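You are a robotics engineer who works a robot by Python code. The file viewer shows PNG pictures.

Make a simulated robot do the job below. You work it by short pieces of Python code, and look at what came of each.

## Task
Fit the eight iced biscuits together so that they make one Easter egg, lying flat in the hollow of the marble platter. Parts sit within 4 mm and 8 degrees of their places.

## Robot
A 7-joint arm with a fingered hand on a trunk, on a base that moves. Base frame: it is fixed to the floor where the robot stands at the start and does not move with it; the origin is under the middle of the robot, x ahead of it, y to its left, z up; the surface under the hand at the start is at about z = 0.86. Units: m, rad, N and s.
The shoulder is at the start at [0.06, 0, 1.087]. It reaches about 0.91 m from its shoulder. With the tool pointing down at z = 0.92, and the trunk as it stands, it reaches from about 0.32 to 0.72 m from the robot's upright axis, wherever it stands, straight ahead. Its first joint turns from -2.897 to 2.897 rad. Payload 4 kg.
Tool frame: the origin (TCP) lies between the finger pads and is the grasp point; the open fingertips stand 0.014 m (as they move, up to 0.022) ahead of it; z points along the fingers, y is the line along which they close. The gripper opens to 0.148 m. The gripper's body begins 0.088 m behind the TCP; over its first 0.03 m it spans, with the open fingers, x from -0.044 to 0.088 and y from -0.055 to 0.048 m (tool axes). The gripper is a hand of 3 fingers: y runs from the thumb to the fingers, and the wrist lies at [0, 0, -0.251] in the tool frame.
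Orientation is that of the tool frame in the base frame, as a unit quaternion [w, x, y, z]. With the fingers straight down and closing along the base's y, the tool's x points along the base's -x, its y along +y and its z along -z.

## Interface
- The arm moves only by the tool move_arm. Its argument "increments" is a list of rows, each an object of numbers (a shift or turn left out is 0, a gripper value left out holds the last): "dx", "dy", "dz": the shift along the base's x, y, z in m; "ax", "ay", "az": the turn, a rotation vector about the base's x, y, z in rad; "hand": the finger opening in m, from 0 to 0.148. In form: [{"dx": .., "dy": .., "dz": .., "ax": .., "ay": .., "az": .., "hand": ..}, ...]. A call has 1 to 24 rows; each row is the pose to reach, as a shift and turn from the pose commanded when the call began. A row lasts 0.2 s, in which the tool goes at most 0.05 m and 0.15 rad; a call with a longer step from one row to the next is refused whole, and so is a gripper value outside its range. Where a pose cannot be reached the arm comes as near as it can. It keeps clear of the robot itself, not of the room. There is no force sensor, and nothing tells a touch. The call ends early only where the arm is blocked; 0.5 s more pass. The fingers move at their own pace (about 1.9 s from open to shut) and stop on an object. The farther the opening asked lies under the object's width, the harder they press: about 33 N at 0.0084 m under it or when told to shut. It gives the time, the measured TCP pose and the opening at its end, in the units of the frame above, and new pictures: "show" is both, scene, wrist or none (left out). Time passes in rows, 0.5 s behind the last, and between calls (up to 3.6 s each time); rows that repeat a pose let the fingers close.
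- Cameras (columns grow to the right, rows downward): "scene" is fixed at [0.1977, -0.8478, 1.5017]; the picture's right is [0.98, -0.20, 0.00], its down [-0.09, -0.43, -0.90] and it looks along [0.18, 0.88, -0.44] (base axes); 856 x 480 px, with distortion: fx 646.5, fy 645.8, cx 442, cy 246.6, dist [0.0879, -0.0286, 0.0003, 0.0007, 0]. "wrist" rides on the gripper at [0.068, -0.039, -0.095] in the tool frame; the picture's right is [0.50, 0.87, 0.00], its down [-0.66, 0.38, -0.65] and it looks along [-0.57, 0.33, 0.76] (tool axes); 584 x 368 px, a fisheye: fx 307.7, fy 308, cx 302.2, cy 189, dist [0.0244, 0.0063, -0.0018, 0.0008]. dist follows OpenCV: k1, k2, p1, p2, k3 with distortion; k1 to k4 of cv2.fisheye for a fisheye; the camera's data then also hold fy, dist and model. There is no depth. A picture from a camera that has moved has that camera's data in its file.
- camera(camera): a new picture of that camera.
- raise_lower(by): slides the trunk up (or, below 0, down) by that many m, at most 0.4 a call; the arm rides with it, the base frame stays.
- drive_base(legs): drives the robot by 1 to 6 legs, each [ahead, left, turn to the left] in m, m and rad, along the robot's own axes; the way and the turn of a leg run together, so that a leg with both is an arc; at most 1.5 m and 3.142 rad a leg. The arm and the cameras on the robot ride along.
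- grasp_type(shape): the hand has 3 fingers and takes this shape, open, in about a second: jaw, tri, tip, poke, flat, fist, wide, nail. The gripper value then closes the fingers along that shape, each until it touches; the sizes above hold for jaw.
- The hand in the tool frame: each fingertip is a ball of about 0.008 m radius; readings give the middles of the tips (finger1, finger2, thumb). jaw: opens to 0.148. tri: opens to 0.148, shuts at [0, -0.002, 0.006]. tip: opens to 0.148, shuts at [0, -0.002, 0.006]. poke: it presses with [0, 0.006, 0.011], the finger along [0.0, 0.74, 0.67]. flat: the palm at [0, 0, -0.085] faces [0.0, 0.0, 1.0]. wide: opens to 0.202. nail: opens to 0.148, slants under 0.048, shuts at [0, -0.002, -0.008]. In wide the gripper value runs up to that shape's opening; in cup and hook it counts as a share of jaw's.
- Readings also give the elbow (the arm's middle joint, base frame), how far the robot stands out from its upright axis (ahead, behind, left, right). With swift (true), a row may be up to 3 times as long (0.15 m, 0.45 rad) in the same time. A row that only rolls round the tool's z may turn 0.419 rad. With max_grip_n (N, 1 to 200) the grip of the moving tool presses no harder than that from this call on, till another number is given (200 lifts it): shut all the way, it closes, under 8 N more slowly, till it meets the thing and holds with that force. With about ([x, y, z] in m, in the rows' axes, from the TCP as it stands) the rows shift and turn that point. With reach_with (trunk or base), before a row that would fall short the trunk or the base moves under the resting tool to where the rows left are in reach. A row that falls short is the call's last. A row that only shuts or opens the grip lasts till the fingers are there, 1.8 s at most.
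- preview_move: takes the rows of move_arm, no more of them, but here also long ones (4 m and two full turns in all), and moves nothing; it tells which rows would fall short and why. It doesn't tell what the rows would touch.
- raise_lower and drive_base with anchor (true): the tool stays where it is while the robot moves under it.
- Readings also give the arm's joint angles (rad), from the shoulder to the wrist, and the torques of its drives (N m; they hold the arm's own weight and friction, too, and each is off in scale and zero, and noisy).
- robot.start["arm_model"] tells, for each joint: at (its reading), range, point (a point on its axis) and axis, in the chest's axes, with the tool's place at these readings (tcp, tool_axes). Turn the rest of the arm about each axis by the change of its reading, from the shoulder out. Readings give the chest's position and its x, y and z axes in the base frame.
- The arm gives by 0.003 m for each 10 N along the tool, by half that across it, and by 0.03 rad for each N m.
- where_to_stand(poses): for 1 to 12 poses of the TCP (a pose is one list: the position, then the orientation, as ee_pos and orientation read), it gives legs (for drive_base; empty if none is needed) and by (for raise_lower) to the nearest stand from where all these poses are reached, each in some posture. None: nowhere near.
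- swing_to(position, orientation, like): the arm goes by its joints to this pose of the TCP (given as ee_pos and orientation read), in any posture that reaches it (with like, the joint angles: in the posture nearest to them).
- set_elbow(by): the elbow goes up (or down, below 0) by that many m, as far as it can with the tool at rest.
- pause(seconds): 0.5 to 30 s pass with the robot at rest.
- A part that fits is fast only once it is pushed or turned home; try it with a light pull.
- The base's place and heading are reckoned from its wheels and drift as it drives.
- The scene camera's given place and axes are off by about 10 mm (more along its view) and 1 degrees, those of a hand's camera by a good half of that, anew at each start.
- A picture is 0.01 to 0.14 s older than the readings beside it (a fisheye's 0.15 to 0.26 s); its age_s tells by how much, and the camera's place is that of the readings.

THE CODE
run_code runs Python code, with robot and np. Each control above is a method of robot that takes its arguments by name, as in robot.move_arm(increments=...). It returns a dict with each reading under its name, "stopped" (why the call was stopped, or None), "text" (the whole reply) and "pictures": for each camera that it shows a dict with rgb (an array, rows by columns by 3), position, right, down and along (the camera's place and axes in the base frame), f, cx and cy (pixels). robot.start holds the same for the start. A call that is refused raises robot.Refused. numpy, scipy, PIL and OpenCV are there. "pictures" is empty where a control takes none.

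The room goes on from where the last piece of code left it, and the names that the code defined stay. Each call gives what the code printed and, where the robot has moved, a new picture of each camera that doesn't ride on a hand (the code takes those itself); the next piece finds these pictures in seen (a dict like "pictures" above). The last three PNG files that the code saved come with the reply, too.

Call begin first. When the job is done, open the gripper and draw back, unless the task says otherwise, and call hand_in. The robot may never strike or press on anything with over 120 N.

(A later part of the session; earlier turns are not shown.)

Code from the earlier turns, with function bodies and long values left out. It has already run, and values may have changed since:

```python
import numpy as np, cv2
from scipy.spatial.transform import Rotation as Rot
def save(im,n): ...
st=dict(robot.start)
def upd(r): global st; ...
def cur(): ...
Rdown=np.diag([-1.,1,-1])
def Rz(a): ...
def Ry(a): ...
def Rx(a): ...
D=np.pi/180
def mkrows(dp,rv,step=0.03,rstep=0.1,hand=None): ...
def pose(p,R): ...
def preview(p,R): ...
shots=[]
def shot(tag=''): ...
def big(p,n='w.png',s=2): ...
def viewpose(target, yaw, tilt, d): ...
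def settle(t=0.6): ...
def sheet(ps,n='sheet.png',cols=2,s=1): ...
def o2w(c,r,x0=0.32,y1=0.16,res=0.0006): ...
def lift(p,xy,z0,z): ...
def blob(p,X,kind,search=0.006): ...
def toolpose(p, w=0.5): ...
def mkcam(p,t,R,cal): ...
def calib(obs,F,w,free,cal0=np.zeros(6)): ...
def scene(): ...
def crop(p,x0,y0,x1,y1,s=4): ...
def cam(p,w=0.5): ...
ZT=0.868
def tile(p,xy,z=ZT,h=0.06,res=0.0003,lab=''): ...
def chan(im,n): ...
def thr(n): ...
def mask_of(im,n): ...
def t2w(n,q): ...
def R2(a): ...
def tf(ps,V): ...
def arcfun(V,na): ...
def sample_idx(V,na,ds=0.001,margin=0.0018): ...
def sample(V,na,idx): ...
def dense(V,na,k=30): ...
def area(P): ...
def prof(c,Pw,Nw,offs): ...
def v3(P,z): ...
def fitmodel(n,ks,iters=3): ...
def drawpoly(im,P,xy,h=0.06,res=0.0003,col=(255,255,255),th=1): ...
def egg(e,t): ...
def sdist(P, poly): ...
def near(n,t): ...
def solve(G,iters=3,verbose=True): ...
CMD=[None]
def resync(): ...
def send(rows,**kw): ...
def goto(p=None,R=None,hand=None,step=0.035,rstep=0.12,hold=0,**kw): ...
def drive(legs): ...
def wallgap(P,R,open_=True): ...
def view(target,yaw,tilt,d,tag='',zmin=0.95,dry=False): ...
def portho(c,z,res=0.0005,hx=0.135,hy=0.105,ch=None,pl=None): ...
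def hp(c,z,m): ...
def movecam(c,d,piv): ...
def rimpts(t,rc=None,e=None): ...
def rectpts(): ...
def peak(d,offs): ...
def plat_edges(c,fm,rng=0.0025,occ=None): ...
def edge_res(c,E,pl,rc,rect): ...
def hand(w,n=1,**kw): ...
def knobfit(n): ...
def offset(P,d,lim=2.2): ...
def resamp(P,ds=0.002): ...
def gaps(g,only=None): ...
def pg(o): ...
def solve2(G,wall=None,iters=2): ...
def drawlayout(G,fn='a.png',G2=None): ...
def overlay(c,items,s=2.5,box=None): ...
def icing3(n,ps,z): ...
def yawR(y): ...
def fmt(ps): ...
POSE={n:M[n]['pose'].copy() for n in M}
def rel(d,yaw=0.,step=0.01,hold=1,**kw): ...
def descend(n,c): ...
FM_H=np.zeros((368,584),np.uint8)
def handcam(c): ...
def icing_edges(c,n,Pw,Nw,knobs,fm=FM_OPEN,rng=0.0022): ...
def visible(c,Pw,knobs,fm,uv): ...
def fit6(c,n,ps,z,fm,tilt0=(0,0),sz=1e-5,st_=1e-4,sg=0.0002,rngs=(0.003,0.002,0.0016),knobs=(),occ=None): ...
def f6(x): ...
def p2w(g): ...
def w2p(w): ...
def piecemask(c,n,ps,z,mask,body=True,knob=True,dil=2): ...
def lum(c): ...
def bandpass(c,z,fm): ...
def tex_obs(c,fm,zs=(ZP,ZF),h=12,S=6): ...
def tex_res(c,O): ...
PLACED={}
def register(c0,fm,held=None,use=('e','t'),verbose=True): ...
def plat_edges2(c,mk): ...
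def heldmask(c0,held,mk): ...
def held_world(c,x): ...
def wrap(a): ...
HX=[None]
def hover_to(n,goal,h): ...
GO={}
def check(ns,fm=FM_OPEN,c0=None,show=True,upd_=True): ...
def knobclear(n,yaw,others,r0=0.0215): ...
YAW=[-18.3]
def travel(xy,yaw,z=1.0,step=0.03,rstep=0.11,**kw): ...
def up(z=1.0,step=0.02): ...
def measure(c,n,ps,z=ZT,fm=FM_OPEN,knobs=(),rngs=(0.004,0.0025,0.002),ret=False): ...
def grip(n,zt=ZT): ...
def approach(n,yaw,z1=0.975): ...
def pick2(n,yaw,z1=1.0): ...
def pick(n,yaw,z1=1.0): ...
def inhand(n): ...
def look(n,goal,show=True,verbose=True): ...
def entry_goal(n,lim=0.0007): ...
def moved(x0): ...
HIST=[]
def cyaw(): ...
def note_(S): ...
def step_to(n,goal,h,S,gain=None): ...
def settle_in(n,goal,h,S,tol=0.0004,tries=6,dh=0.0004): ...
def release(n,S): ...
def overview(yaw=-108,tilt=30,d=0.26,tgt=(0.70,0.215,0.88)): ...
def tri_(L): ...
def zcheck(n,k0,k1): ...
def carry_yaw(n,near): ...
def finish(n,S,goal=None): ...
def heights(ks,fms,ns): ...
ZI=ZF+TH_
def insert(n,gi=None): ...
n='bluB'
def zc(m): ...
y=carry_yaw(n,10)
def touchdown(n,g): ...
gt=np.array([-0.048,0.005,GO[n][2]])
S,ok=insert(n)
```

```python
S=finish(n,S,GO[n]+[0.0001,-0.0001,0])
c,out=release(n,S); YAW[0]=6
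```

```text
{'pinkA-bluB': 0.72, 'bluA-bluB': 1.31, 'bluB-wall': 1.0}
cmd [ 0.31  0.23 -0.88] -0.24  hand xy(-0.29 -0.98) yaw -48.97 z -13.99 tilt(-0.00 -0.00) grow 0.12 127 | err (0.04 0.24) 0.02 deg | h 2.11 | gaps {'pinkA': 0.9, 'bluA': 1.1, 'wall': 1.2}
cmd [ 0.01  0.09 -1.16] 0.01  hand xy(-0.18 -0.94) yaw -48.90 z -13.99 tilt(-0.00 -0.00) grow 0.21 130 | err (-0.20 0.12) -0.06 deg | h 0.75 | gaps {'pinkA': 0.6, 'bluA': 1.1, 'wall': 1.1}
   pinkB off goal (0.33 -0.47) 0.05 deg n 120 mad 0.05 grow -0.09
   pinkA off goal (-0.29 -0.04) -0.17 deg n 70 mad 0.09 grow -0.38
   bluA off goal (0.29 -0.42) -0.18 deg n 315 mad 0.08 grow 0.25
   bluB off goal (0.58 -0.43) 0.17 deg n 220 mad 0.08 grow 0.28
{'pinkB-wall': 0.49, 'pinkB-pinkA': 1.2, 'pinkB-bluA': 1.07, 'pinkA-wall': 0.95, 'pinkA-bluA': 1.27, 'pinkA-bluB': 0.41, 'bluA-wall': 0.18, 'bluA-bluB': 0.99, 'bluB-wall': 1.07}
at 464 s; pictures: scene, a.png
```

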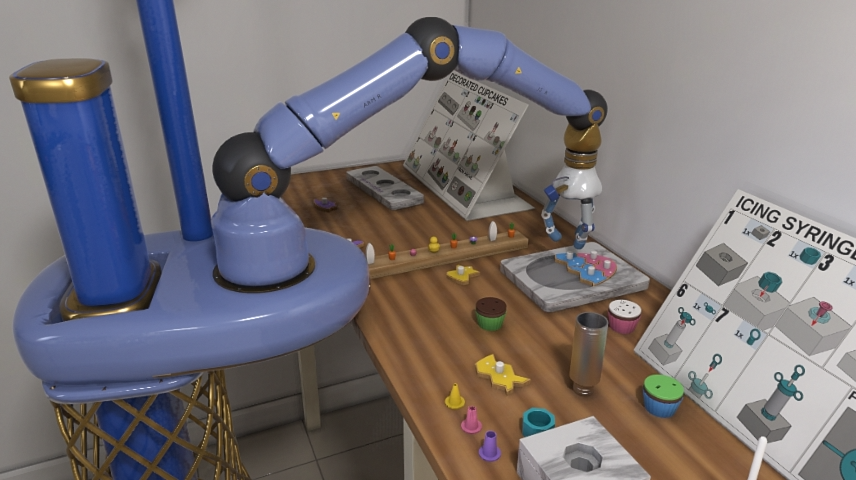

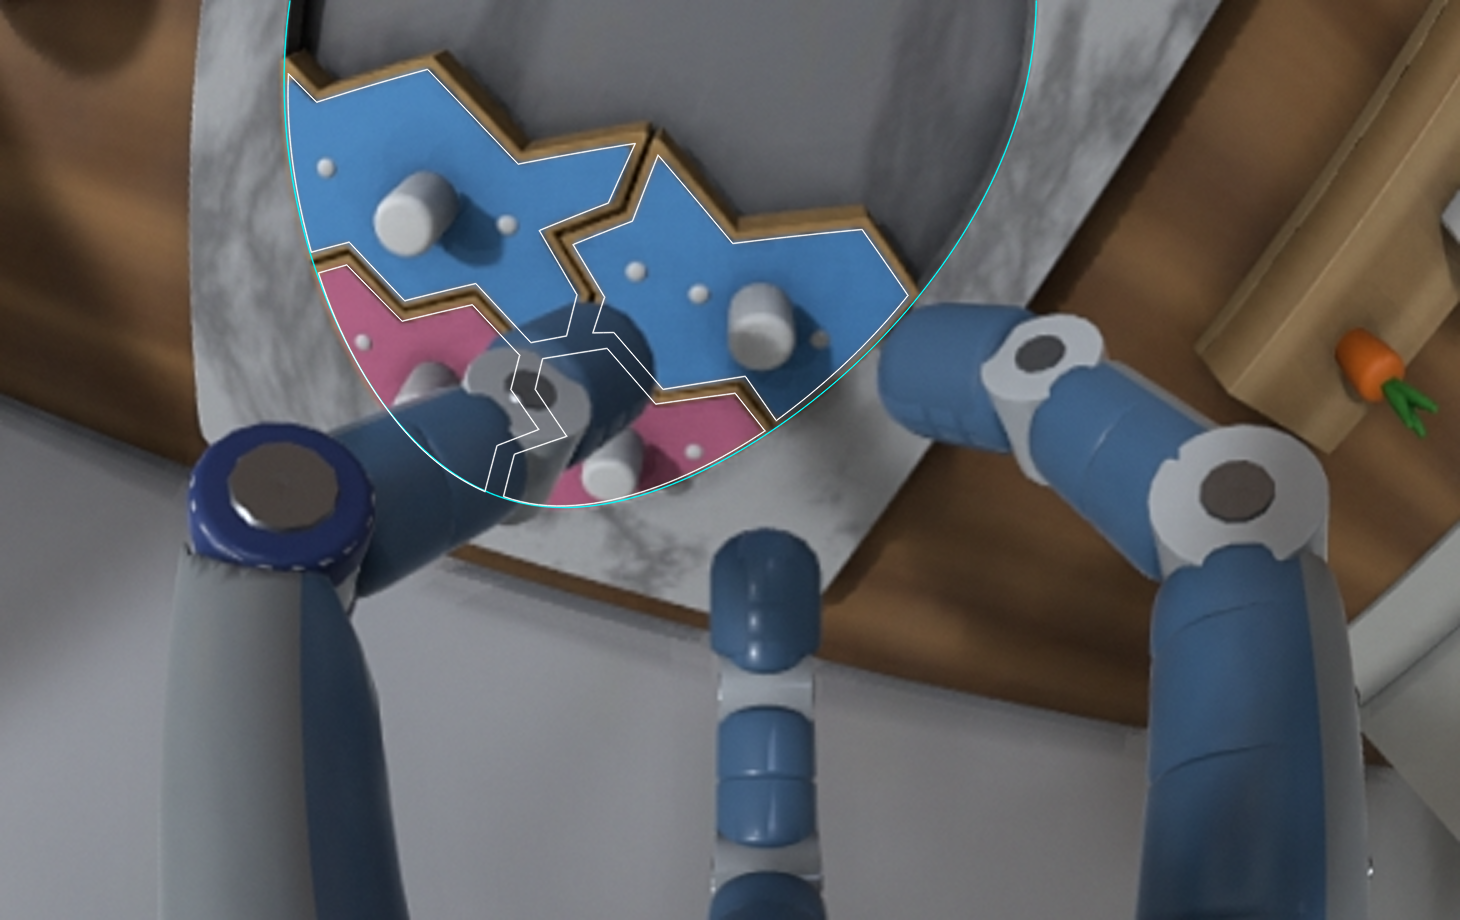

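```python
order=['pinkB','pinkA','bluA','bluB','yelA','yelB','purB','purA']
for i,m in enumerate(order):
    if i>3: print(m,'turn',round(wrap(p2w(GO[m])[2]-POSE[m][2])/D),[(y,int(knobclear(m,y,order[:i])*1000)) for y in range(-60,60,10)])
up(0.97)
travel((0.56,0.16),-20,1.02)
n='yelA'; pick(n,-28,1.03); zc(n)
```

```text
yelA turn -14 [(-60, 18), (-50, 14), (-40, 9), (-30, 4), (-20, 0), (-10, -3), (0, -4), (10, -2), (20, 1), (30, 6), (40, 11), (50, 15)]
yelB turn 58 [(-60, 18), (-50, 16), (-40, 14), (-30, 8), (-20, 3), (-10, 0), (0, -1), (10, 0), (20, 3), (30, 8), (40, 13), (50, 18)]
purB turn -53 [(-60, 13), (-50, 7), (-40, 2), (-30, -1), (-20, -3), (-10, -2), (0, 0), (10, 4), (20, 9), (30, 14), (40, 19), (50, 17)]
purA turn 36 [(-60, 2), (-50, 0), (-40, 0), (-30, 1), (-20, 5), (-10, 10), (0, 16), (10, 20), (20, 15), (30, 13), (40, 12), (50, 7)]
yelA (0.4637 -0.0431 -0.1°) 210 0.09 tool [ 0.4644 -0.0419  0.9145] cmd [ 0.4637 -0.0441  0.912 ] tilt [-0.31 -0.22]
low (0.4645 -0.0425 -0.1°) 199 0.08 off mm [1.6 0.6] tool [ 0.4629 -0.0432  0.8946] cmd [ 0.463  -0.0453  0.8945]
down (0.4643 -0.0429 -0.3°) 174 0.07 off mm [-1.   0.6] tool [ 0.4653 -0.0434  0.884 ] cmd [ 0.4646 -0.0447  0.8829] tilt [-4.6 -3.7]
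again [-1.4  0.5] 0.8826
z [0.8826 0.8824 0.8827 0.8824 0.8825 0.8824] 0.0178 [[0.0105, 0.0055, 0.0036], [-0.0055, 0.003, 0.0018], [-0.0004, -0.0146, 0.0038]]
gripped xy(-3.91 -2.18) yaw 27.26 z -14.53 tilt(-0.00 -0.00) grow 0.25 179 0.08
lifted  xy(-4.32 -2.31) yaw 27.26 z -14.53 tilt(0.00 0.00) grow -0.02 180 0.06
  free  xy(-4.16 -2.20) yaw 27.38 z -14.43 tilt(0.89 -0.40) grow 0.05
167 yelA hover 0.0383 read z -46.80/-46.27 xy(-0.16 -1.35) yaw 27.46 z -45.99 tilt(-0.03 -0.06) grow -0.01 211 sd z 0.60
168 yelA low 0.0383 read z -27.10/-26.07 xy(1.40 1.55) yaw 27.39 z -26.93 tilt(-0.03 -0.06) grow 0.14 200 sd z 0.43
169 yelA down 0.0391 read z -16.30/-15.69 xy(-1.14 0.13) yaw 27.34 z -15.96 tilt(-0.01 -0.07) grow 0.12 178 sd z 0.45
170 yelA down 0.0397 read z -14.60/-14.64 xy(-0.92 0.21) yaw 27.45 z -15.55 tilt(-0.00 -0.07) grow 0.09 176 sd z 0.44
171 close 0.0282 read z -14.30/-14.44 xy(-2.22 -1.26) yaw 28.55 z -14.84 tilt(-0.00 0.00) grow 0.07 85 sd z 1.33
172 close 0.0195 read z -14.70/-14.77 xy(-4.10 -2.98) yaw 25.95 z -14.16 tilt(-0.01 -0.03) grow 0.10 179 sd z 0.41
173 close 0.0182 read z -14.40/-14.46 xy(-4.26 -2.61) yaw 28.06 z -13.89 tilt(-0.02 -0.05) grow 0.03 177 sd z 0.41
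174 close 0.0177 read z -14.50/-14.56 xy(-4.22 -2.50) yaw 27.34 z -14.00 tilt(-0.01 -0.04) grow 0.07 178 sd z 0.41
175 closed 0.0178 read z -14.40/-14.46 xy(-4.34 -2.50) yaw 27.10 z -13.83 tilt(-0.02 -0.05) grow 0.06 179 sd z 0.41
at 483 s; pictures: scene, a.png, b.png
```

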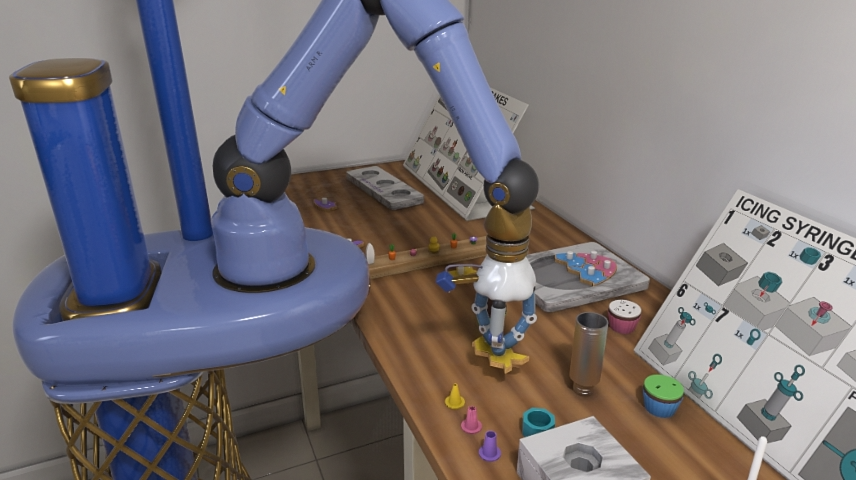

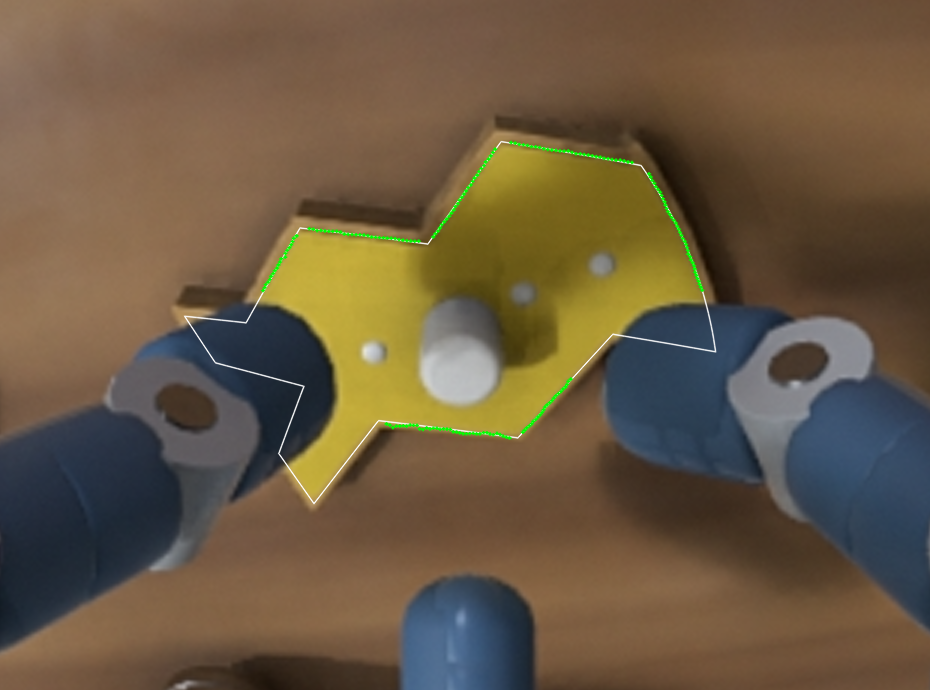

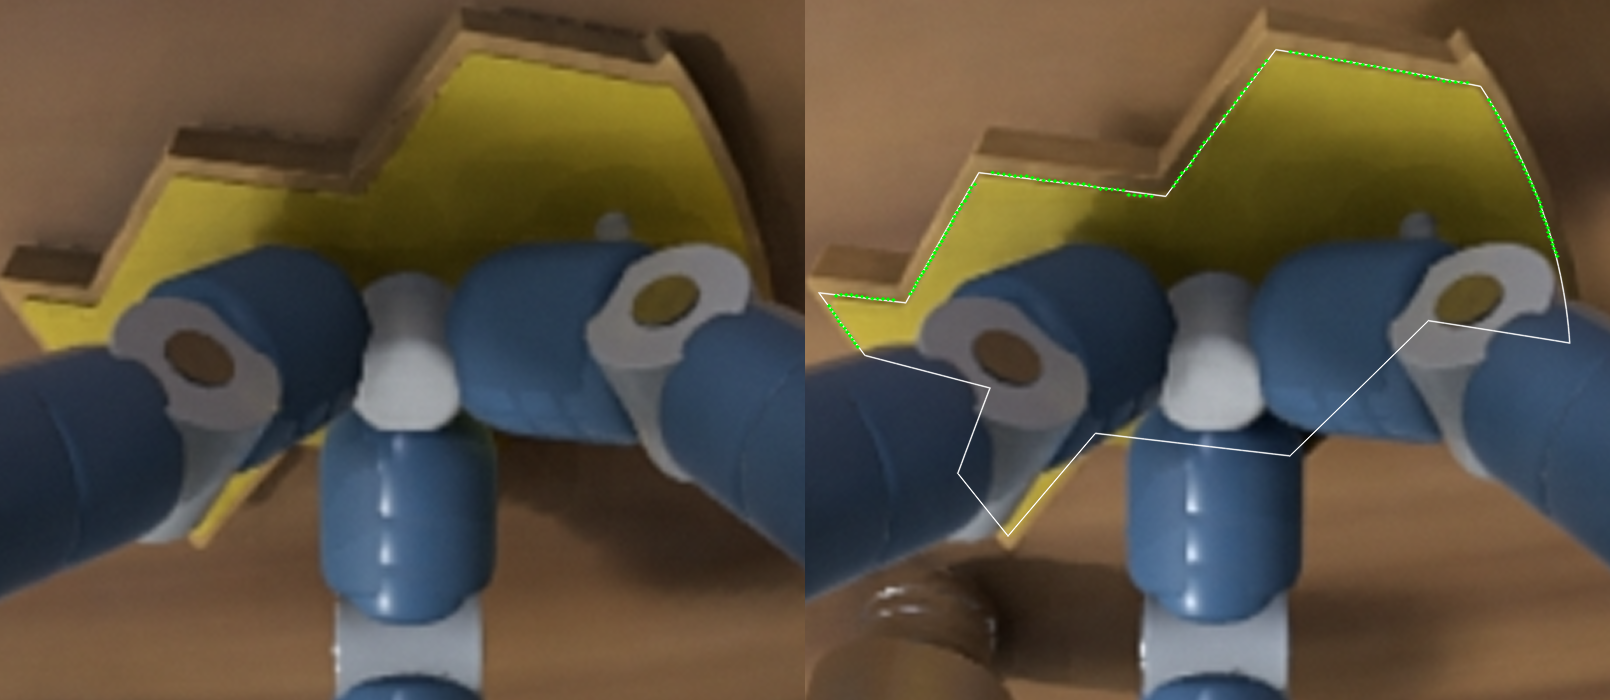

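```python
def putback(n):
    c=cam(shots[-1]); rel([0,0,(ZT-HX[0][3])+0.003-c['t'][2]],step=0.01); settle(0.5); c=cam(shot('back'))
    rel([0,0,(ZT-HX[0][3])+0.0002-c['t'][2]],step=0.003); settle(0.5); c=cam(shot('back'))
    POSE[n]=held_world(c,HX[0])[0]
    for w in [0.019,0.028,0.04]: hand(w,2)
    rel([0,0,0.028],step=0.007)
putback(n)
ZG=0.8835
def grip(n,zt=ZT):
    cs=[cam(shots[-1])]
    for w in [0.031,0.025,0.020,0.015,0.010]:
        hand(w,2); cs.append(cam(shot('close'))); print('  ',w,st['grip_width'],st['fingertips'])
    settle(0.6); cg=cam(shot('closed')); cs.append(cg)
    zs=[c['t'][2] for c in cs]; print('z',np.round(zs,4),st['grip_width'],st['fingertips'])
    z0=zt-np.mean(zs[2:]); yaw=Rot.from_matrix(cg['R']@Rdown.T).as_rotvec()[2]
    x,inf=fit6(handcam(cg),n,[0,0,POSE[n][2]-yaw],z0,FM_H,rngs=(0.005,0.003,0.002,0.0016)); print('gripped',f6(x),inf['n'],round(inf['mad'],2))
    rel([0,0,0.012],step=0.004,hold=0); rel([0,0,0.03],step=0.012); settle(0.5); c2=cam(shot('lift')); h=handcam(c2)
    x,inf=fit6(h,n,x[:3],z0,FM_H); print('lifted ',f6(x),inf['n'],round(inf['mad'],2)); HX[0]=x
    xf,_=fit6(h,n,x[:3],z0,FM_H,sz=0.0005,st_=0.04); print('  free ',f6(xf))
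    save(np.hstack([overlay(handcam(cg),[],3.5,(190,70,420,270)),overlay(h,[(inf['line'],(255,255,255),'line'),(inf['W'],(0,255,0),'pts')],3.5,(190,70,420,270))]),'b.png')
pick2(n,-29); zc(n)
```

```text
yelA (0.4574 -0.0441 -1.8°) 212 0.09 tool [ 0.4584 -0.042   0.9128] cmd [ 0.4583 -0.0443  0.912 ] tilt [-0.18  0.08]
low (0.4571 -0.0449 -1.8°) 206 0.11 off mm [0.4 1.1] tool [ 0.4567 -0.0461  0.8953] cmd [ 0.4573 -0.0464  0.8962]
down (0.4578 -0.0444 -1.9°) 167 0.07 off mm [0.6 0.3] tool [ 0.4572 -0.0447  0.8852] cmd [ 0.4576 -0.0452  0.8845] tilt [-3.6  2. ]
again [0.7 0.4] 0.8843
   0.031 0.0293 [[0.0152, 0.0089, 0.0022], [-0.0142, 0.0083, 0.0036], [-0.0003, -0.0192, 0.0049]]
   0.025 0.0241 [[0.0182, 0.01, 0.006], [-0.0177, 0.0099, 0.0057], [-0.0002, -0.021, 0.0053]]
   0.02 0.0198 [[0.016, 0.009, 0.0064], [-0.0147, 0.0094, 0.006], [0.0003, -0.0178, 0.0059]]
   0.015 0.018 [[0.0099, 0.0065, 0.0032], [-0.01, 0.0059, 0.0029], [-0.0002, -0.0133, 0.003]]
   0.01 0.0181 [[0.0089, 0.0059, 0.0031], [-0.01, 0.0059, 0.0029], [-0.0002, -0.0133, 0.003]]
z [0.8843 0.8843 0.8843 0.8843 0.8843 0.8842 0.8843] 0.0181 [[0.0099, 0.0067, 0.0028], [-0.009, 0.0051, 0.0027], [-0.0002, -0.0133, 0.003]]
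gripped xy(-0.20 -0.61) yaw 28.01 z -16.28 tilt(-0.00 -0.00) grow 0.20 169 0.07
lifted  xy(-0.27 -0.49) yaw 27.82 z -16.28 tilt(-0.00 -0.00) grow 0.17 169 0.07
  free  xy(-0.43 -0.61) yaw 27.80 z -15.91 tilt(0.28 -0.11) grow 0.10
179 yelA hover 0.0398 read z -44.50/-45.01 xy(0.03 -2.50) yaw 27.11 z -44.12 tilt(-0.04 -0.04) grow -0.10 212 sd z 0.59
180 yelA low 0.0398 read z -27.90/-26.61 xy(0.43 1.49) yaw 27.02 z -28.19 tilt(-0.08 -0.10) grow 0.10 209 sd z 0.41
181 yelA down 0.0398 read z -16.90/-17.55 xy(0.64 0.68) yaw 27.08 z -17.48 tilt(-0.01 -0.07) grow 0.09 174 sd z 0.47
182 yelA down 0.0398 read z -17.60/-14.98 xy(0.63 0.71) yaw 26.97 z -16.41 tilt(0.00 -0.05) grow 0.13 166 sd z 0.48
183 close 0.0293 read z -17.60/-14.98 xy(0.19 0.28) yaw 26.97 z -15.35 tilt(-0.00 0.00) grow 0.03 77 sd z 1.38
184 close 0.0241 read z -17.60/-14.98 xy(-1.09 -1.84) yaw 27.90 z -16.87 tilt(0.00 0.00) grow 0.14 86 sd z 1.37
185 close 0.0198 read z -17.60/-14.98 xy(-0.16 -0.64) yaw 27.65 z -16.45 tilt(0.00 -0.01) grow 0.10 134 sd z 0.57
186 close 0.018 read z -17.60/-14.98 xy(-0.45 -0.84) yaw 27.58 z -15.72 tilt(0.02 0.01) grow 0.09 167 sd z 0.43
187 close 0.0181 read z -17.60/-14.88 xy(-0.38 -0.59) yaw 27.95 z -15.87 tilt(0.01 -0.00) grow 0.16 168 sd z 0.42
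188 closed 0.0181 read z -17.60/-14.98 xy(-0.49 -0.82) yaw 27.92 z -15.80 tilt(0.02 -0.00) grow 0.09 168 sd z 0.43
at 504 s; pictures: scene, a.png, b.png
```

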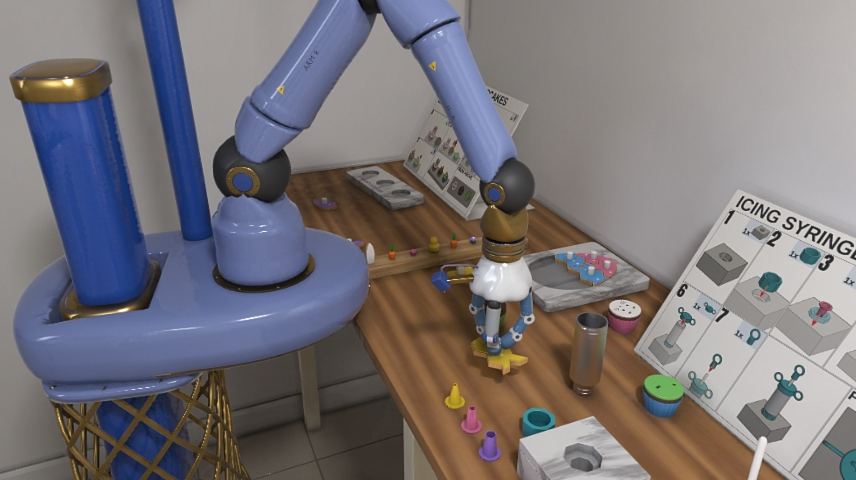

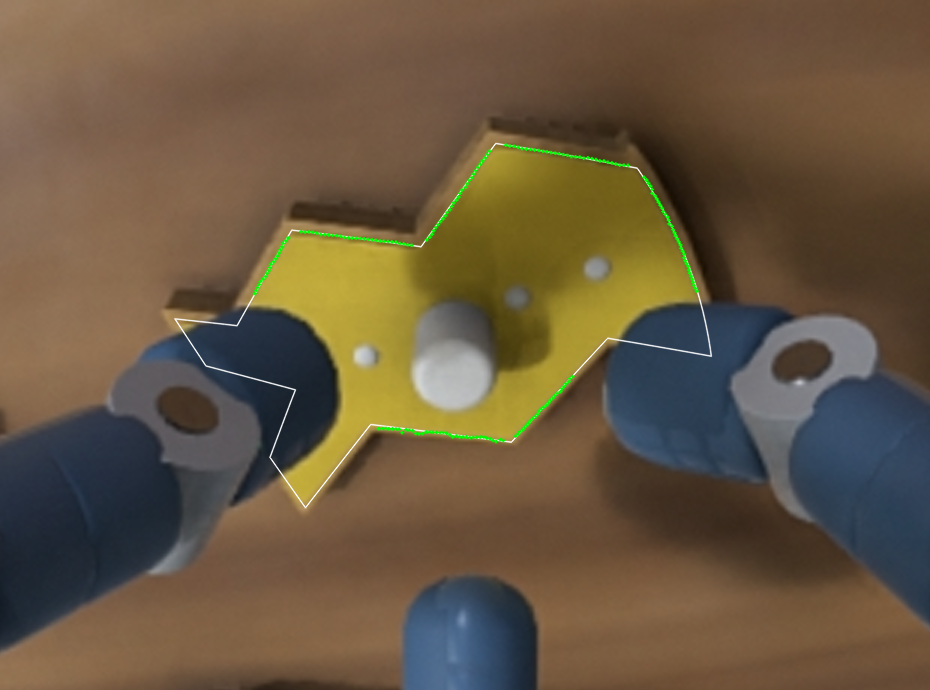

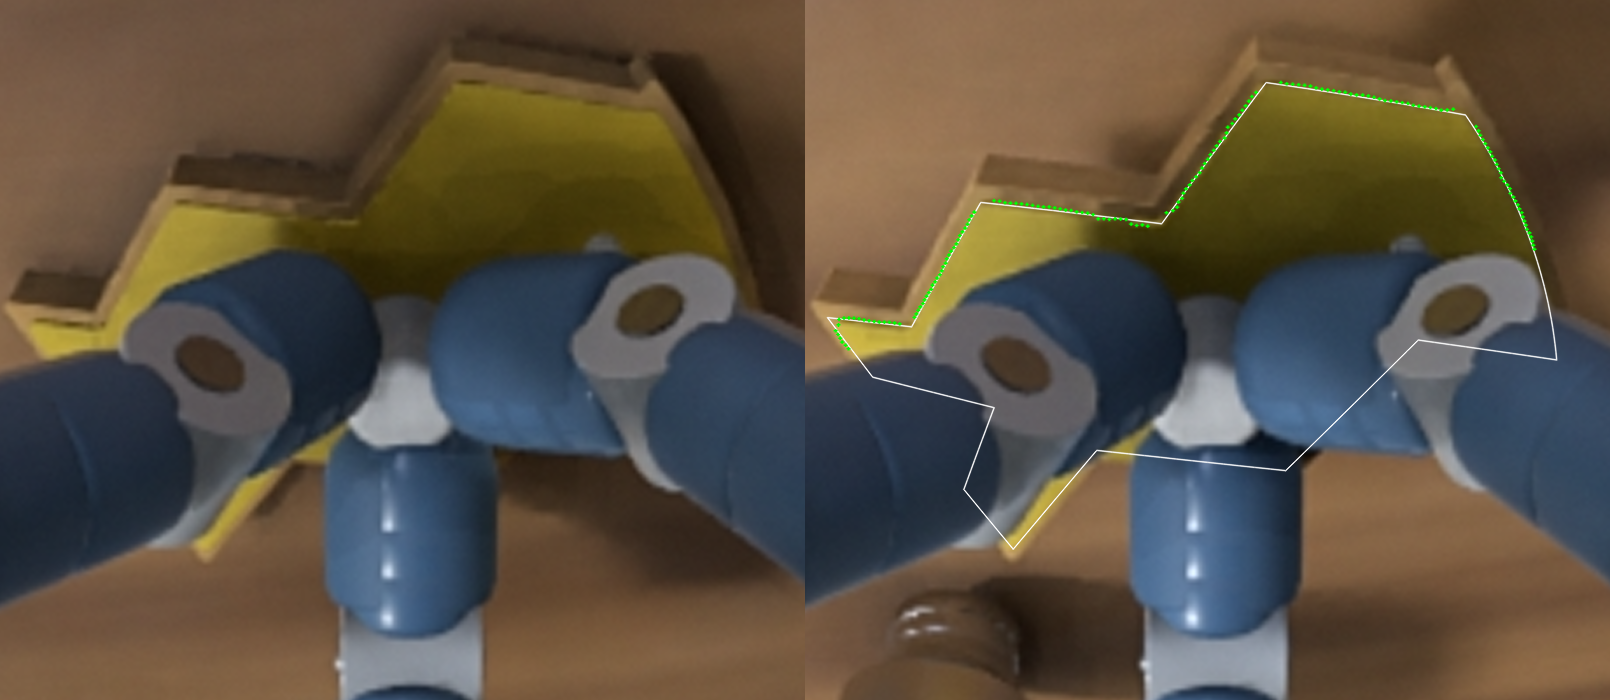

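```python
up(0.98)
y=carry_yaw(n,-42); print(y,knobclear(n,y,PLACED))
travel((0.50,0.10),-35,0.98,step=0.025)
travel((0.65,0.245),y,0.965,step=0.025,rstep=0.09); settle(0.5); inhand(n)
gi=GO[n]+[-0.0026,-0.0012,0]; pg(gaps({**PLACED,n:gi},only=n))
hover_to(n,gi,0.016)
S,ok=insert(n,gi); print(ok)
def press(n,g,S):
    note_(S); b=np.mean([x[0][2] for x in HIST[-4:]]); hs=[]
    for hc in [0.0008,-0.0003,-0.0012]:
        rel([0,0,ZI+hc-b-CMD[0][0][2]],step=0.003); print('aim h %.1f'%(hc*1e3),end=''); S=look(n,g,verbose=False); hs.append(S[2]-ZI)
    return S,hs
if ok: S,hs=press(n,gi,S)
```

```text
-42.29891780372808 0.010283747006395144
xy(0.06 -0.21) yaw 28.95 z -16.28 tilt(-0.00 -0.00) grow 0.24 163 | free xy(-0.42 -0.62) yaw 28.41 z -15.74 tilt(-1.30 -0.01) grow 0.07
{'bluA-yelA': 3.66, 'bluB-yelA': 3.17, 'yelA-wall': 1.45}
hover [0.6616 0.2492 0.915 ] -43.4 wall 0.111 every row is in reach

  hand xy(0.15 -0.08) yaw 29.14 z -16.28 tilt(-0.00 -0.00) grow 0.32 157 | err (0.11 -0.81) -0.39 deg | h 15.53 | gaps {'bluA': 2.9, 'bluB': 3.7, 'wall': 0.7}
cmd [ 0.11 -0.81 -2.03] -0.39  hand xy(0.11 -0.26) yaw 29.11 z -16.28 tilt(-0.00 -0.00) grow 0.29 162 | err (0.34 0.15) 0.16 deg | h 13.19 | gaps {'bluA': 4.2, 'bluB': 3.3, 'wall': 1.4}
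cmd [ 0.34  0.15 -1.39] 0.16  hand xy(0.04 -0.29) yaw 29.19 z -16.28 tilt(-0.00 -0.00) grow 0.25 162 | err (0.03 -0.18) 0.08 deg | h 12.08 | gaps {'bluA': 3.6, 'bluB': 3.2, 'wall': 1.3}
cmd [ 0.02 -0.1  -1.66] 0.05  hand xy(0.08 -0.29) yaw 29.19 z -16.28 tilt(-0.00 -0.00) grow 0.27 162 | err (-0.09 -0.24) 0.08 deg | h 10.69 | gaps {'bluA': 3.5, 'bluB': 3.1, 'wall': 1.3}
cmd [-0.04 -0.1  -3.47] 0.04  hand xy(0.09 -0.27) yaw 29.16 z -16.27 tilt(-0.00 -0.00) grow 0.27 162 | err (-0.34 0.05) 0.11 deg | h 7.39 | gaps {'bluA': 3.5, 'bluB': 2.7, 'wall': 1.6}
cmd [-0.12  0.02 -2.64] 0.04  hand xy(0.01 -0.28) yaw 29.31 z -16.27 tilt(-0.00 -0.00) grow 0.26 162 | err (0.57 -0.31) -0.04 deg | h 3.99 | gaps {'bluA': 3.8, 'bluB': 3.8, 'wall': 0.9}
cmd [ 0.19 -0.1  -2.13] -0.01  hand xy(0.08 -0.22) yaw 29.40 z -16.27 tilt(-0.00 -0.00) grow 0.30 159 | err (0.09 -0.86) -0.14 deg | h 2.66 | gaps {'bluA': 3.0, 'bluB': 3.6, 'wall': 0.7}
True
aim h 0.8  hand xy(0.01 -0.16) yaw 29.03 z -16.27 tilt(0.00 0.00) grow 0.30 163 | err (-0.32 -0.68) 0.24 deg | h 1.19 | gaps {'bluA': 3.2, 'bluB': 2.9, 'wall': 1.0}
aim h -0.3  hand xy(0.03 -0.29) yaw 30.19 z -16.27 tilt(-0.00 -0.00) grow 0.26 157 | err (-0.27 -0.73) -0.92 deg | h -0.51 | gaps {'bluA': 2.2, 'bluB': 3.4, 'wall': 1.0}
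aim h -1.2  hand xy(0.08 -0.21) yaw 30.64 z -16.27 tilt(-0.00 -0.00) grow 0.22 150 | err (0.57 -0.06) -1.36 deg | h -0.84 | gaps {'bluA': 2.9, 'bluB': 4.1, 'wall': 1.3}
at 521 s; pictures: scene, a.png
```

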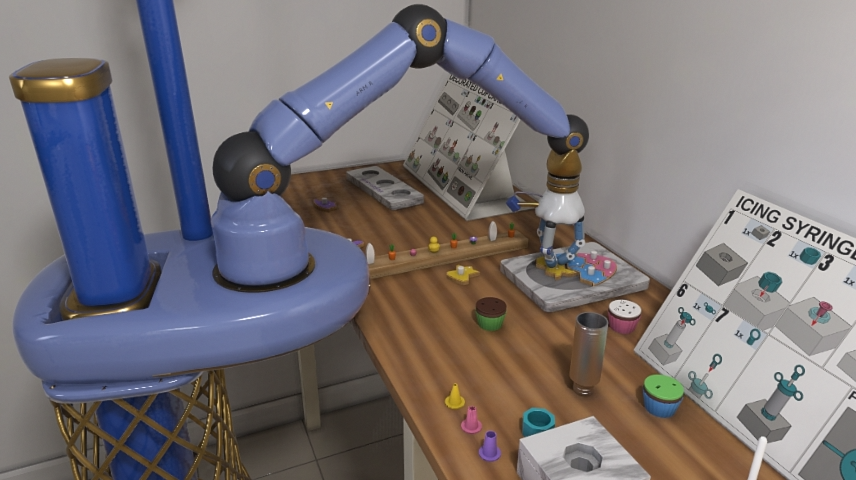

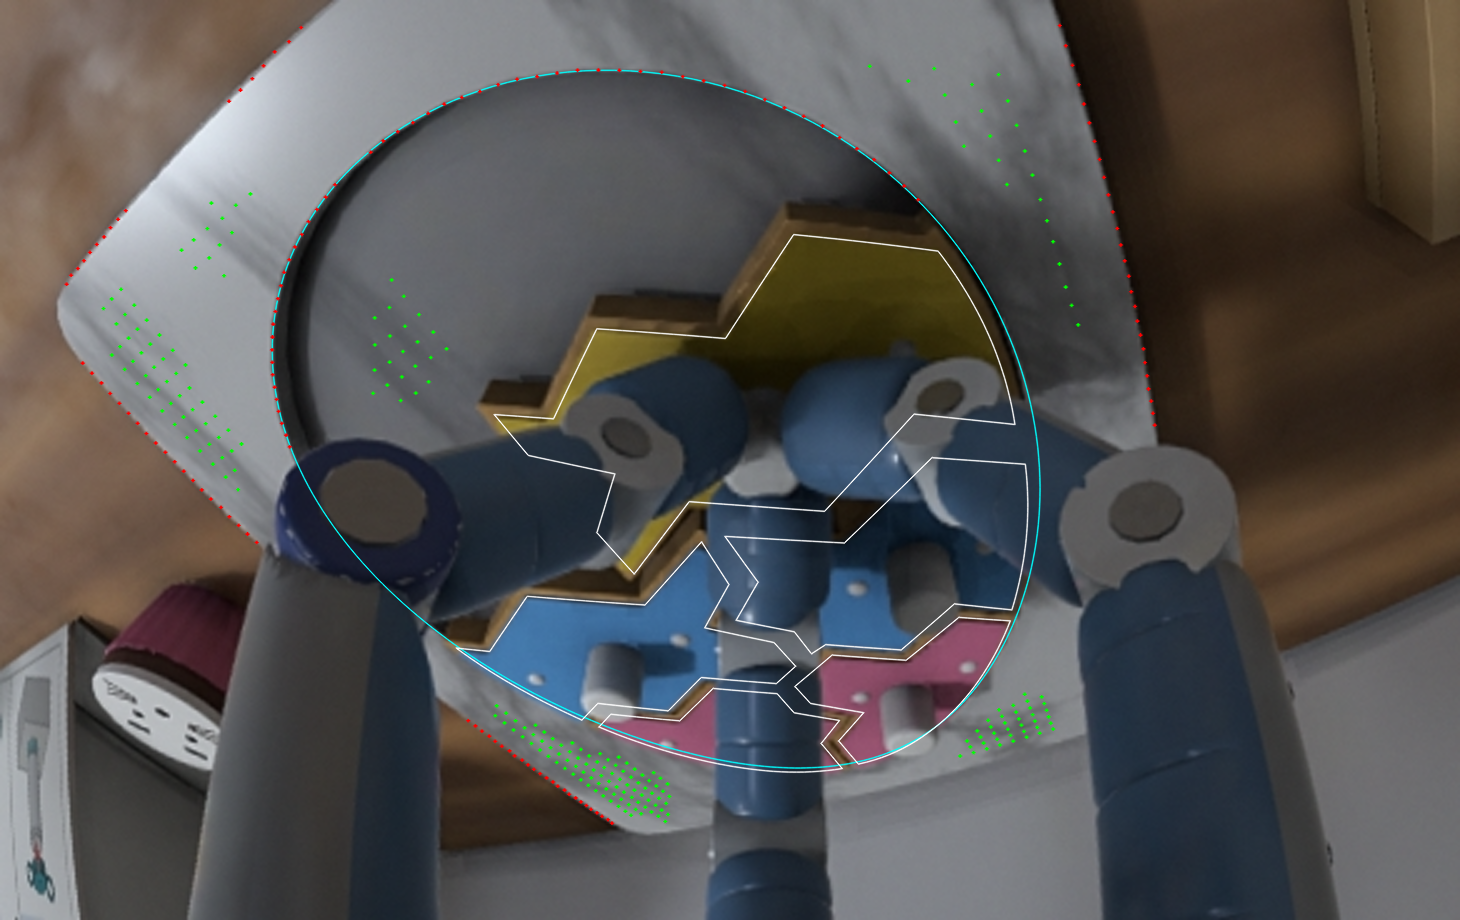

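```python
HX[0][3]+=0.0006
goal=GO[n]+[0.0003,-0.0003,0]; pg(gaps({**PLACED,n:goal},only=n))
rel([0,0,0.0022],step=0.003); HIST.clear(); S=look(n,goal,verbose=False)
S=step_to(n,goal+[-0.0008,0,0],0.0012,S)
S=step_to(n,goal,0.0006,S)
S=settle_in(n,goal,0.0005,S,tol=0.00045)
c,out=release(n,S); YAW[0]=-43
```

```text
{'bluA-yelA': 0.69, 'bluB-yelA': 1.14, 'yelA-wall': 1.25}
  hand xy(-0.32 -0.60) yaw 29.71 z -15.67 tilt(-0.00 -0.00) grow 0.15 161 | err (3.81 1.41) -0.43 deg | h 0.82 | gaps {'bluA': 4.1, 'bluB': 4.5, 'wall': 0.9}
cmd [3.03 1.24 0.38] -0.43  hand xy(-0.45 -0.64) yaw 29.59 z -15.67 tilt(0.00 0.00) grow 0.08 163 | err (0.21 -0.34) -0.31 deg | h 1.49 | gaps {'bluA': 1.0, 'bluB': 2.1, 'wall': 0.7}
cmd [ 0.9  -0.02 -0.77] -0.18  hand xy(-0.48 -0.71) yaw 29.48 z -15.67 tilt(-0.00 -0.00) grow 0.08 166 | err (-0.02 -0.01) -0.20 deg | h 1.13 | gaps {'bluA': 0.5, 'bluB': 1.2, 'wall': 1.2}
   pinkB off goal (0.84 -0.97) -0.52 deg n 45 mad 0.04 grow -0.00
   pinkA off goal (-0.05 -0.26) -0.38 deg n 101 mad 0.04 grow -0.34
   bluA off goal (0.38 -0.49) -0.16 deg n 138 mad 0.10 grow 0.17
   bluB off goal (0.95 -0.68) 0.13 deg n 136 mad 0.07 grow 0.33
   yelA off goal (-0.20 -0.51) 0.24 deg n 237 mad 0.11 grow -0.02
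{'pinkB-wall': 0.49, 'pinkB-pinkA': 1.11, 'pinkB-bluA': 0.96, 'pinkA-wall': 0.94, 'pinkA-bluA': 1.27, 'pinkA-bluB': 0.33, 'bluA-wall': 0.09, 'bluA-bluB': 0.86, 'bluA-yelA': 1.07, 'bluB-wall': 1.14, 'bluB-yelA': 1.99, 'yelA-wall': 1.41}
at 530 s; pictures: scene, a.png
```

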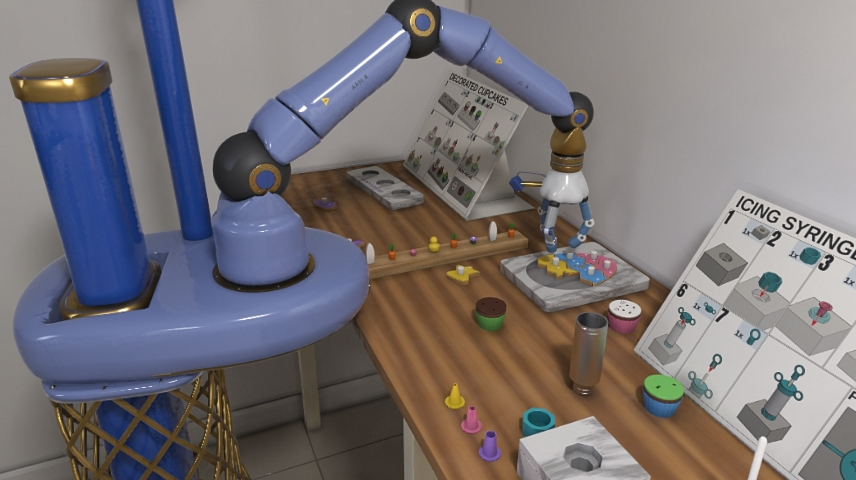

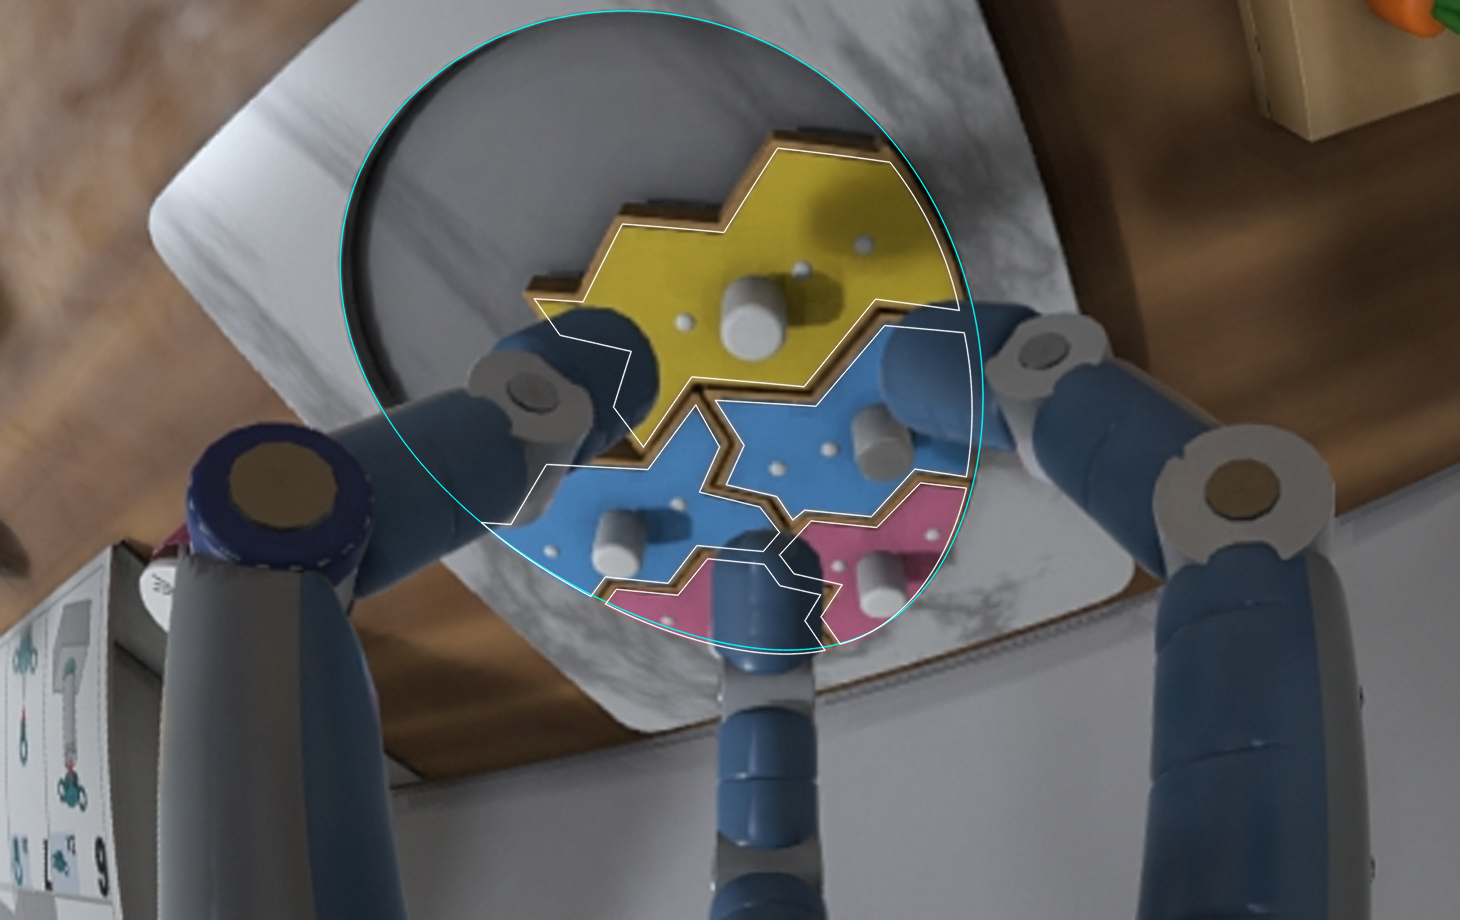

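```python
c=overview(tgt=(0.68,0.215,0.88))
print(); gi=entry_goal('yelB')
```

```text
pinkB off goal (0.13 -0.25) 0.15 deg n 225 mad 0.06 grow -0.10
   pinkA off goal (0.20 -0.72) -0.38 deg n 237 mad 0.09 grow -0.09
   bluA off goal (0.24 -0.27) -0.07 deg n 297 mad 0.08 grow 0.13
   bluB off goal (0.52 -0.48) 0.23 deg n 256 mad 0.06 grow 0.17
   yelA off goal (-0.40 -0.84) 0.12 deg n 395 mad 0.12 grow 0.20
{'pinkB-wall': 0.76, 'pinkB-pinkA': 0.94, 'pinkB-bluA': 0.97, 'pinkA-wall': 1.06, 'pinkA-bluA': 1.24, 'pinkA-bluB': 0.55, 'bluA-wall': 0.36, 'bluA-bluB': 0.83, 'bluA-yelA': 1.46, 'bluB-wall': 1.12, 'bluB-yelA': 1.52, 'yelA-wall': 1.67}

entry goal shift [-0.16  0.09  0.23]
{'bluA-yelB': 1.34, 'yelA-yelB': 0.95, 'yelB-wall': 0.95}
at 538 s; pictures: scene, a.png, b.png
```

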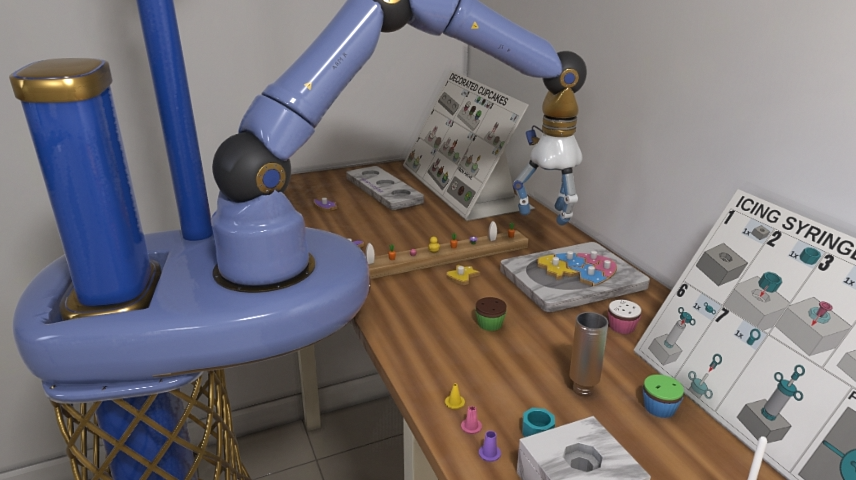

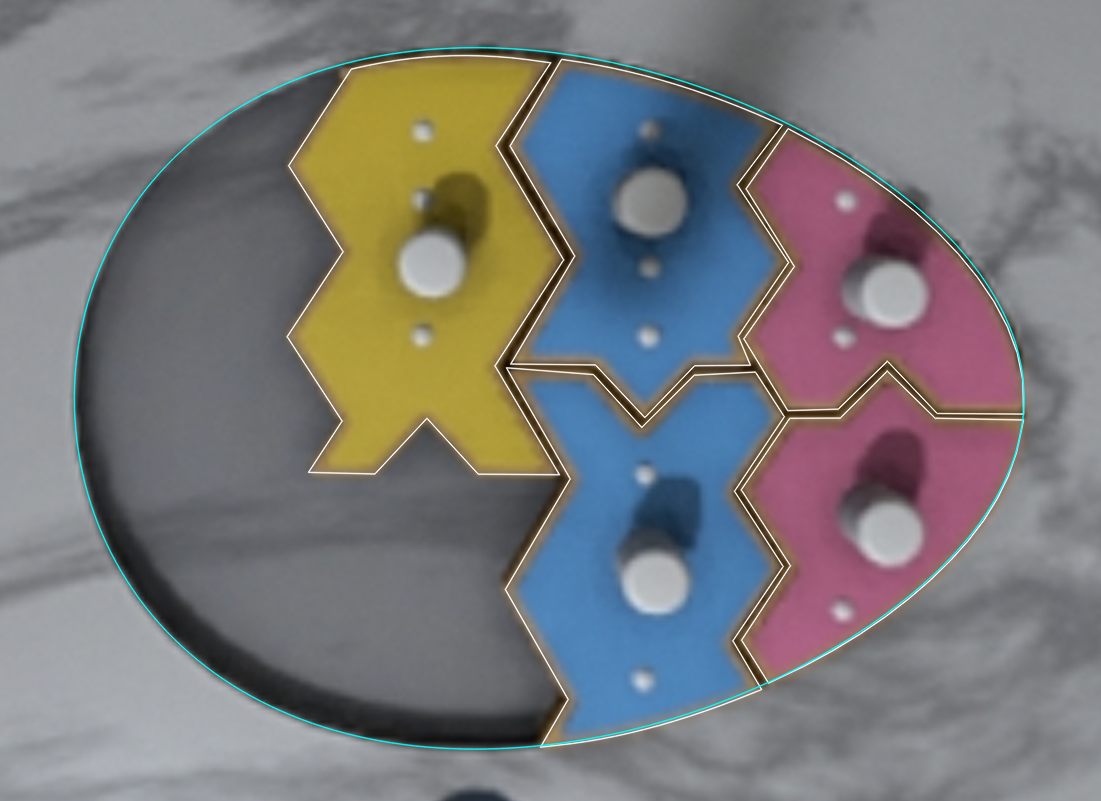

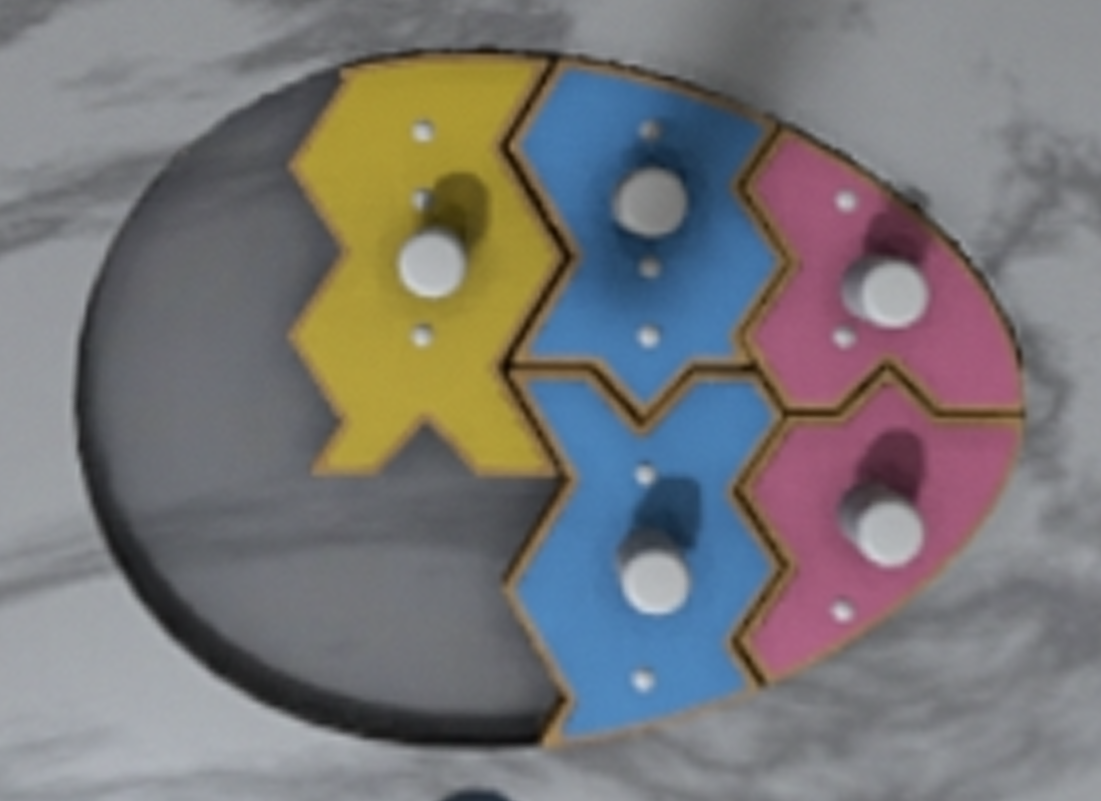

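```python
n='yelB'; pick(n,-108,1.0); zc(n)
```

```text
yelB (0.4764 0.2753 -0.1°) 185 0.09 tool [0.4752 0.2772 0.9128] cmd [0.4753 0.2739 0.912 ] tilt [-0.07  0.14]
low (0.4765 0.2747 0.2°) 143 0.05 off mm [0.2 1.1] tool [0.4763 0.2736 0.8969] cmd [0.4766 0.2721 0.8962]
down (0.4767 0.2749 -0.1°) 90 0.05 off mm [-0.1 -0.5] tool [0.4768 0.2755 0.8843] cmd [0.4768 0.2732 0.8829] tilt [-1.5  2.1]
   0.031 0.0309 [[0.0221, 0.0136, 0.006], [-0.022, 0.0122, 0.0062], [-0.0001, -0.0236, 0.0057]]
   0.025 0.0256 [[0.0193, 0.0109, 0.0059], [-0.0185, 0.0112, 0.0063], [-0.0001, -0.0219, 0.006]]
   0.02 0.0193 [[0.0099, 0.0056, 0.0037], [-0.0099, 0.0061, 0.0032], [0.0002, -0.0139, 0.0036]]
   0.015 0.0175 [[0.0088, 0.0065, 0.0042], [-0.0099, 0.0061, 0.0032], [-0.0001, -0.0129, 0.0041]]
   0.01 0.0167 [[0.0088, 0.0064, 0.0031], [-0.0092, 0.0061, 0.0024], [-0.0001, -0.0129, 0.0041]]
z [0.8843 0.8843 0.8845 0.8841 0.8841 0.8841 0.8841] 0.0167 [[0.0088, 0.0047, 0.0025], [-0.0092, 0.0061, 0.0024], [-0.0001, -0.0129, 0.0041]]
gripped xy(0.42 -0.56) yaw 109.04 z -16.18 tilt(-0.00 -0.00) grow 0.04 104 0.14
lifted  xy(0.59 -0.36) yaw 109.38 z -16.18 tilt(-0.00 -0.00) grow 0.08 105 0.17
  free  xy(0.66 -0.59) yaw 108.74 z -15.91 tilt(-0.85 -0.95) grow 0.13
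206 yelB hover 0.0398 read z -45.00/-44.53 xy(1.31 1.70) yaw 107.88 z -44.43 tilt(0.02 -0.10) grow 0.17 185 sd z 0.79
207 yelB low 0.0398 read z -29.40/-28.33 xy(-1.45 -0.47) yaw 108.17 z -27.92 tilt(0.00 -0.03) grow -0.05 143 sd z 0.98
208 yelB down 0.0401 read z -17.40/-15.28 xy(0.32 -0.08) yaw 107.93 z -15.89 tilt(0.02 -0.01) grow 0.05 91 sd z 1.10
209 close 0.0309 read z -17.40/-15.27 xy(-0.49 -2.72) yaw 107.48 z -16.32 tilt(-0.00 -0.00) grow -0.06 68 sd z 1.57
210 close 0.0256 read z -17.60/-15.43 xy(-0.37 -0.82) yaw 108.66 z -15.39 tilt(-0.00 -0.00) grow -0.04 68 sd z 1.57
211 close 0.0193 read z -17.10/-15.02 xy(-0.02 -1.23) yaw 108.49 z -15.43 tilt(-0.01 -0.02) grow -0.14 108 sd z 0.96
212 close 0.0175 read z -17.20/-15.02 xy(-0.34 -1.49) yaw 109.00 z -15.31 tilt(-0.02 -0.02) grow -0.20 106 sd z 1.02
213 close 0.0167 read z -17.20/-15.02 xy(0.04 -0.98) yaw 108.55 z -15.50 tilt(-0.01 -0.02) grow -0.05 107 sd z 1.08
214 closed 0.0167 read z -17.20/-15.02 xy(-0.38 -1.31) yaw 108.83 z -14.62 tilt(-0.02 -0.02) grow -0.16 104 sd z 1.18
at 554 s; pictures: scene, a.png, b.png
```

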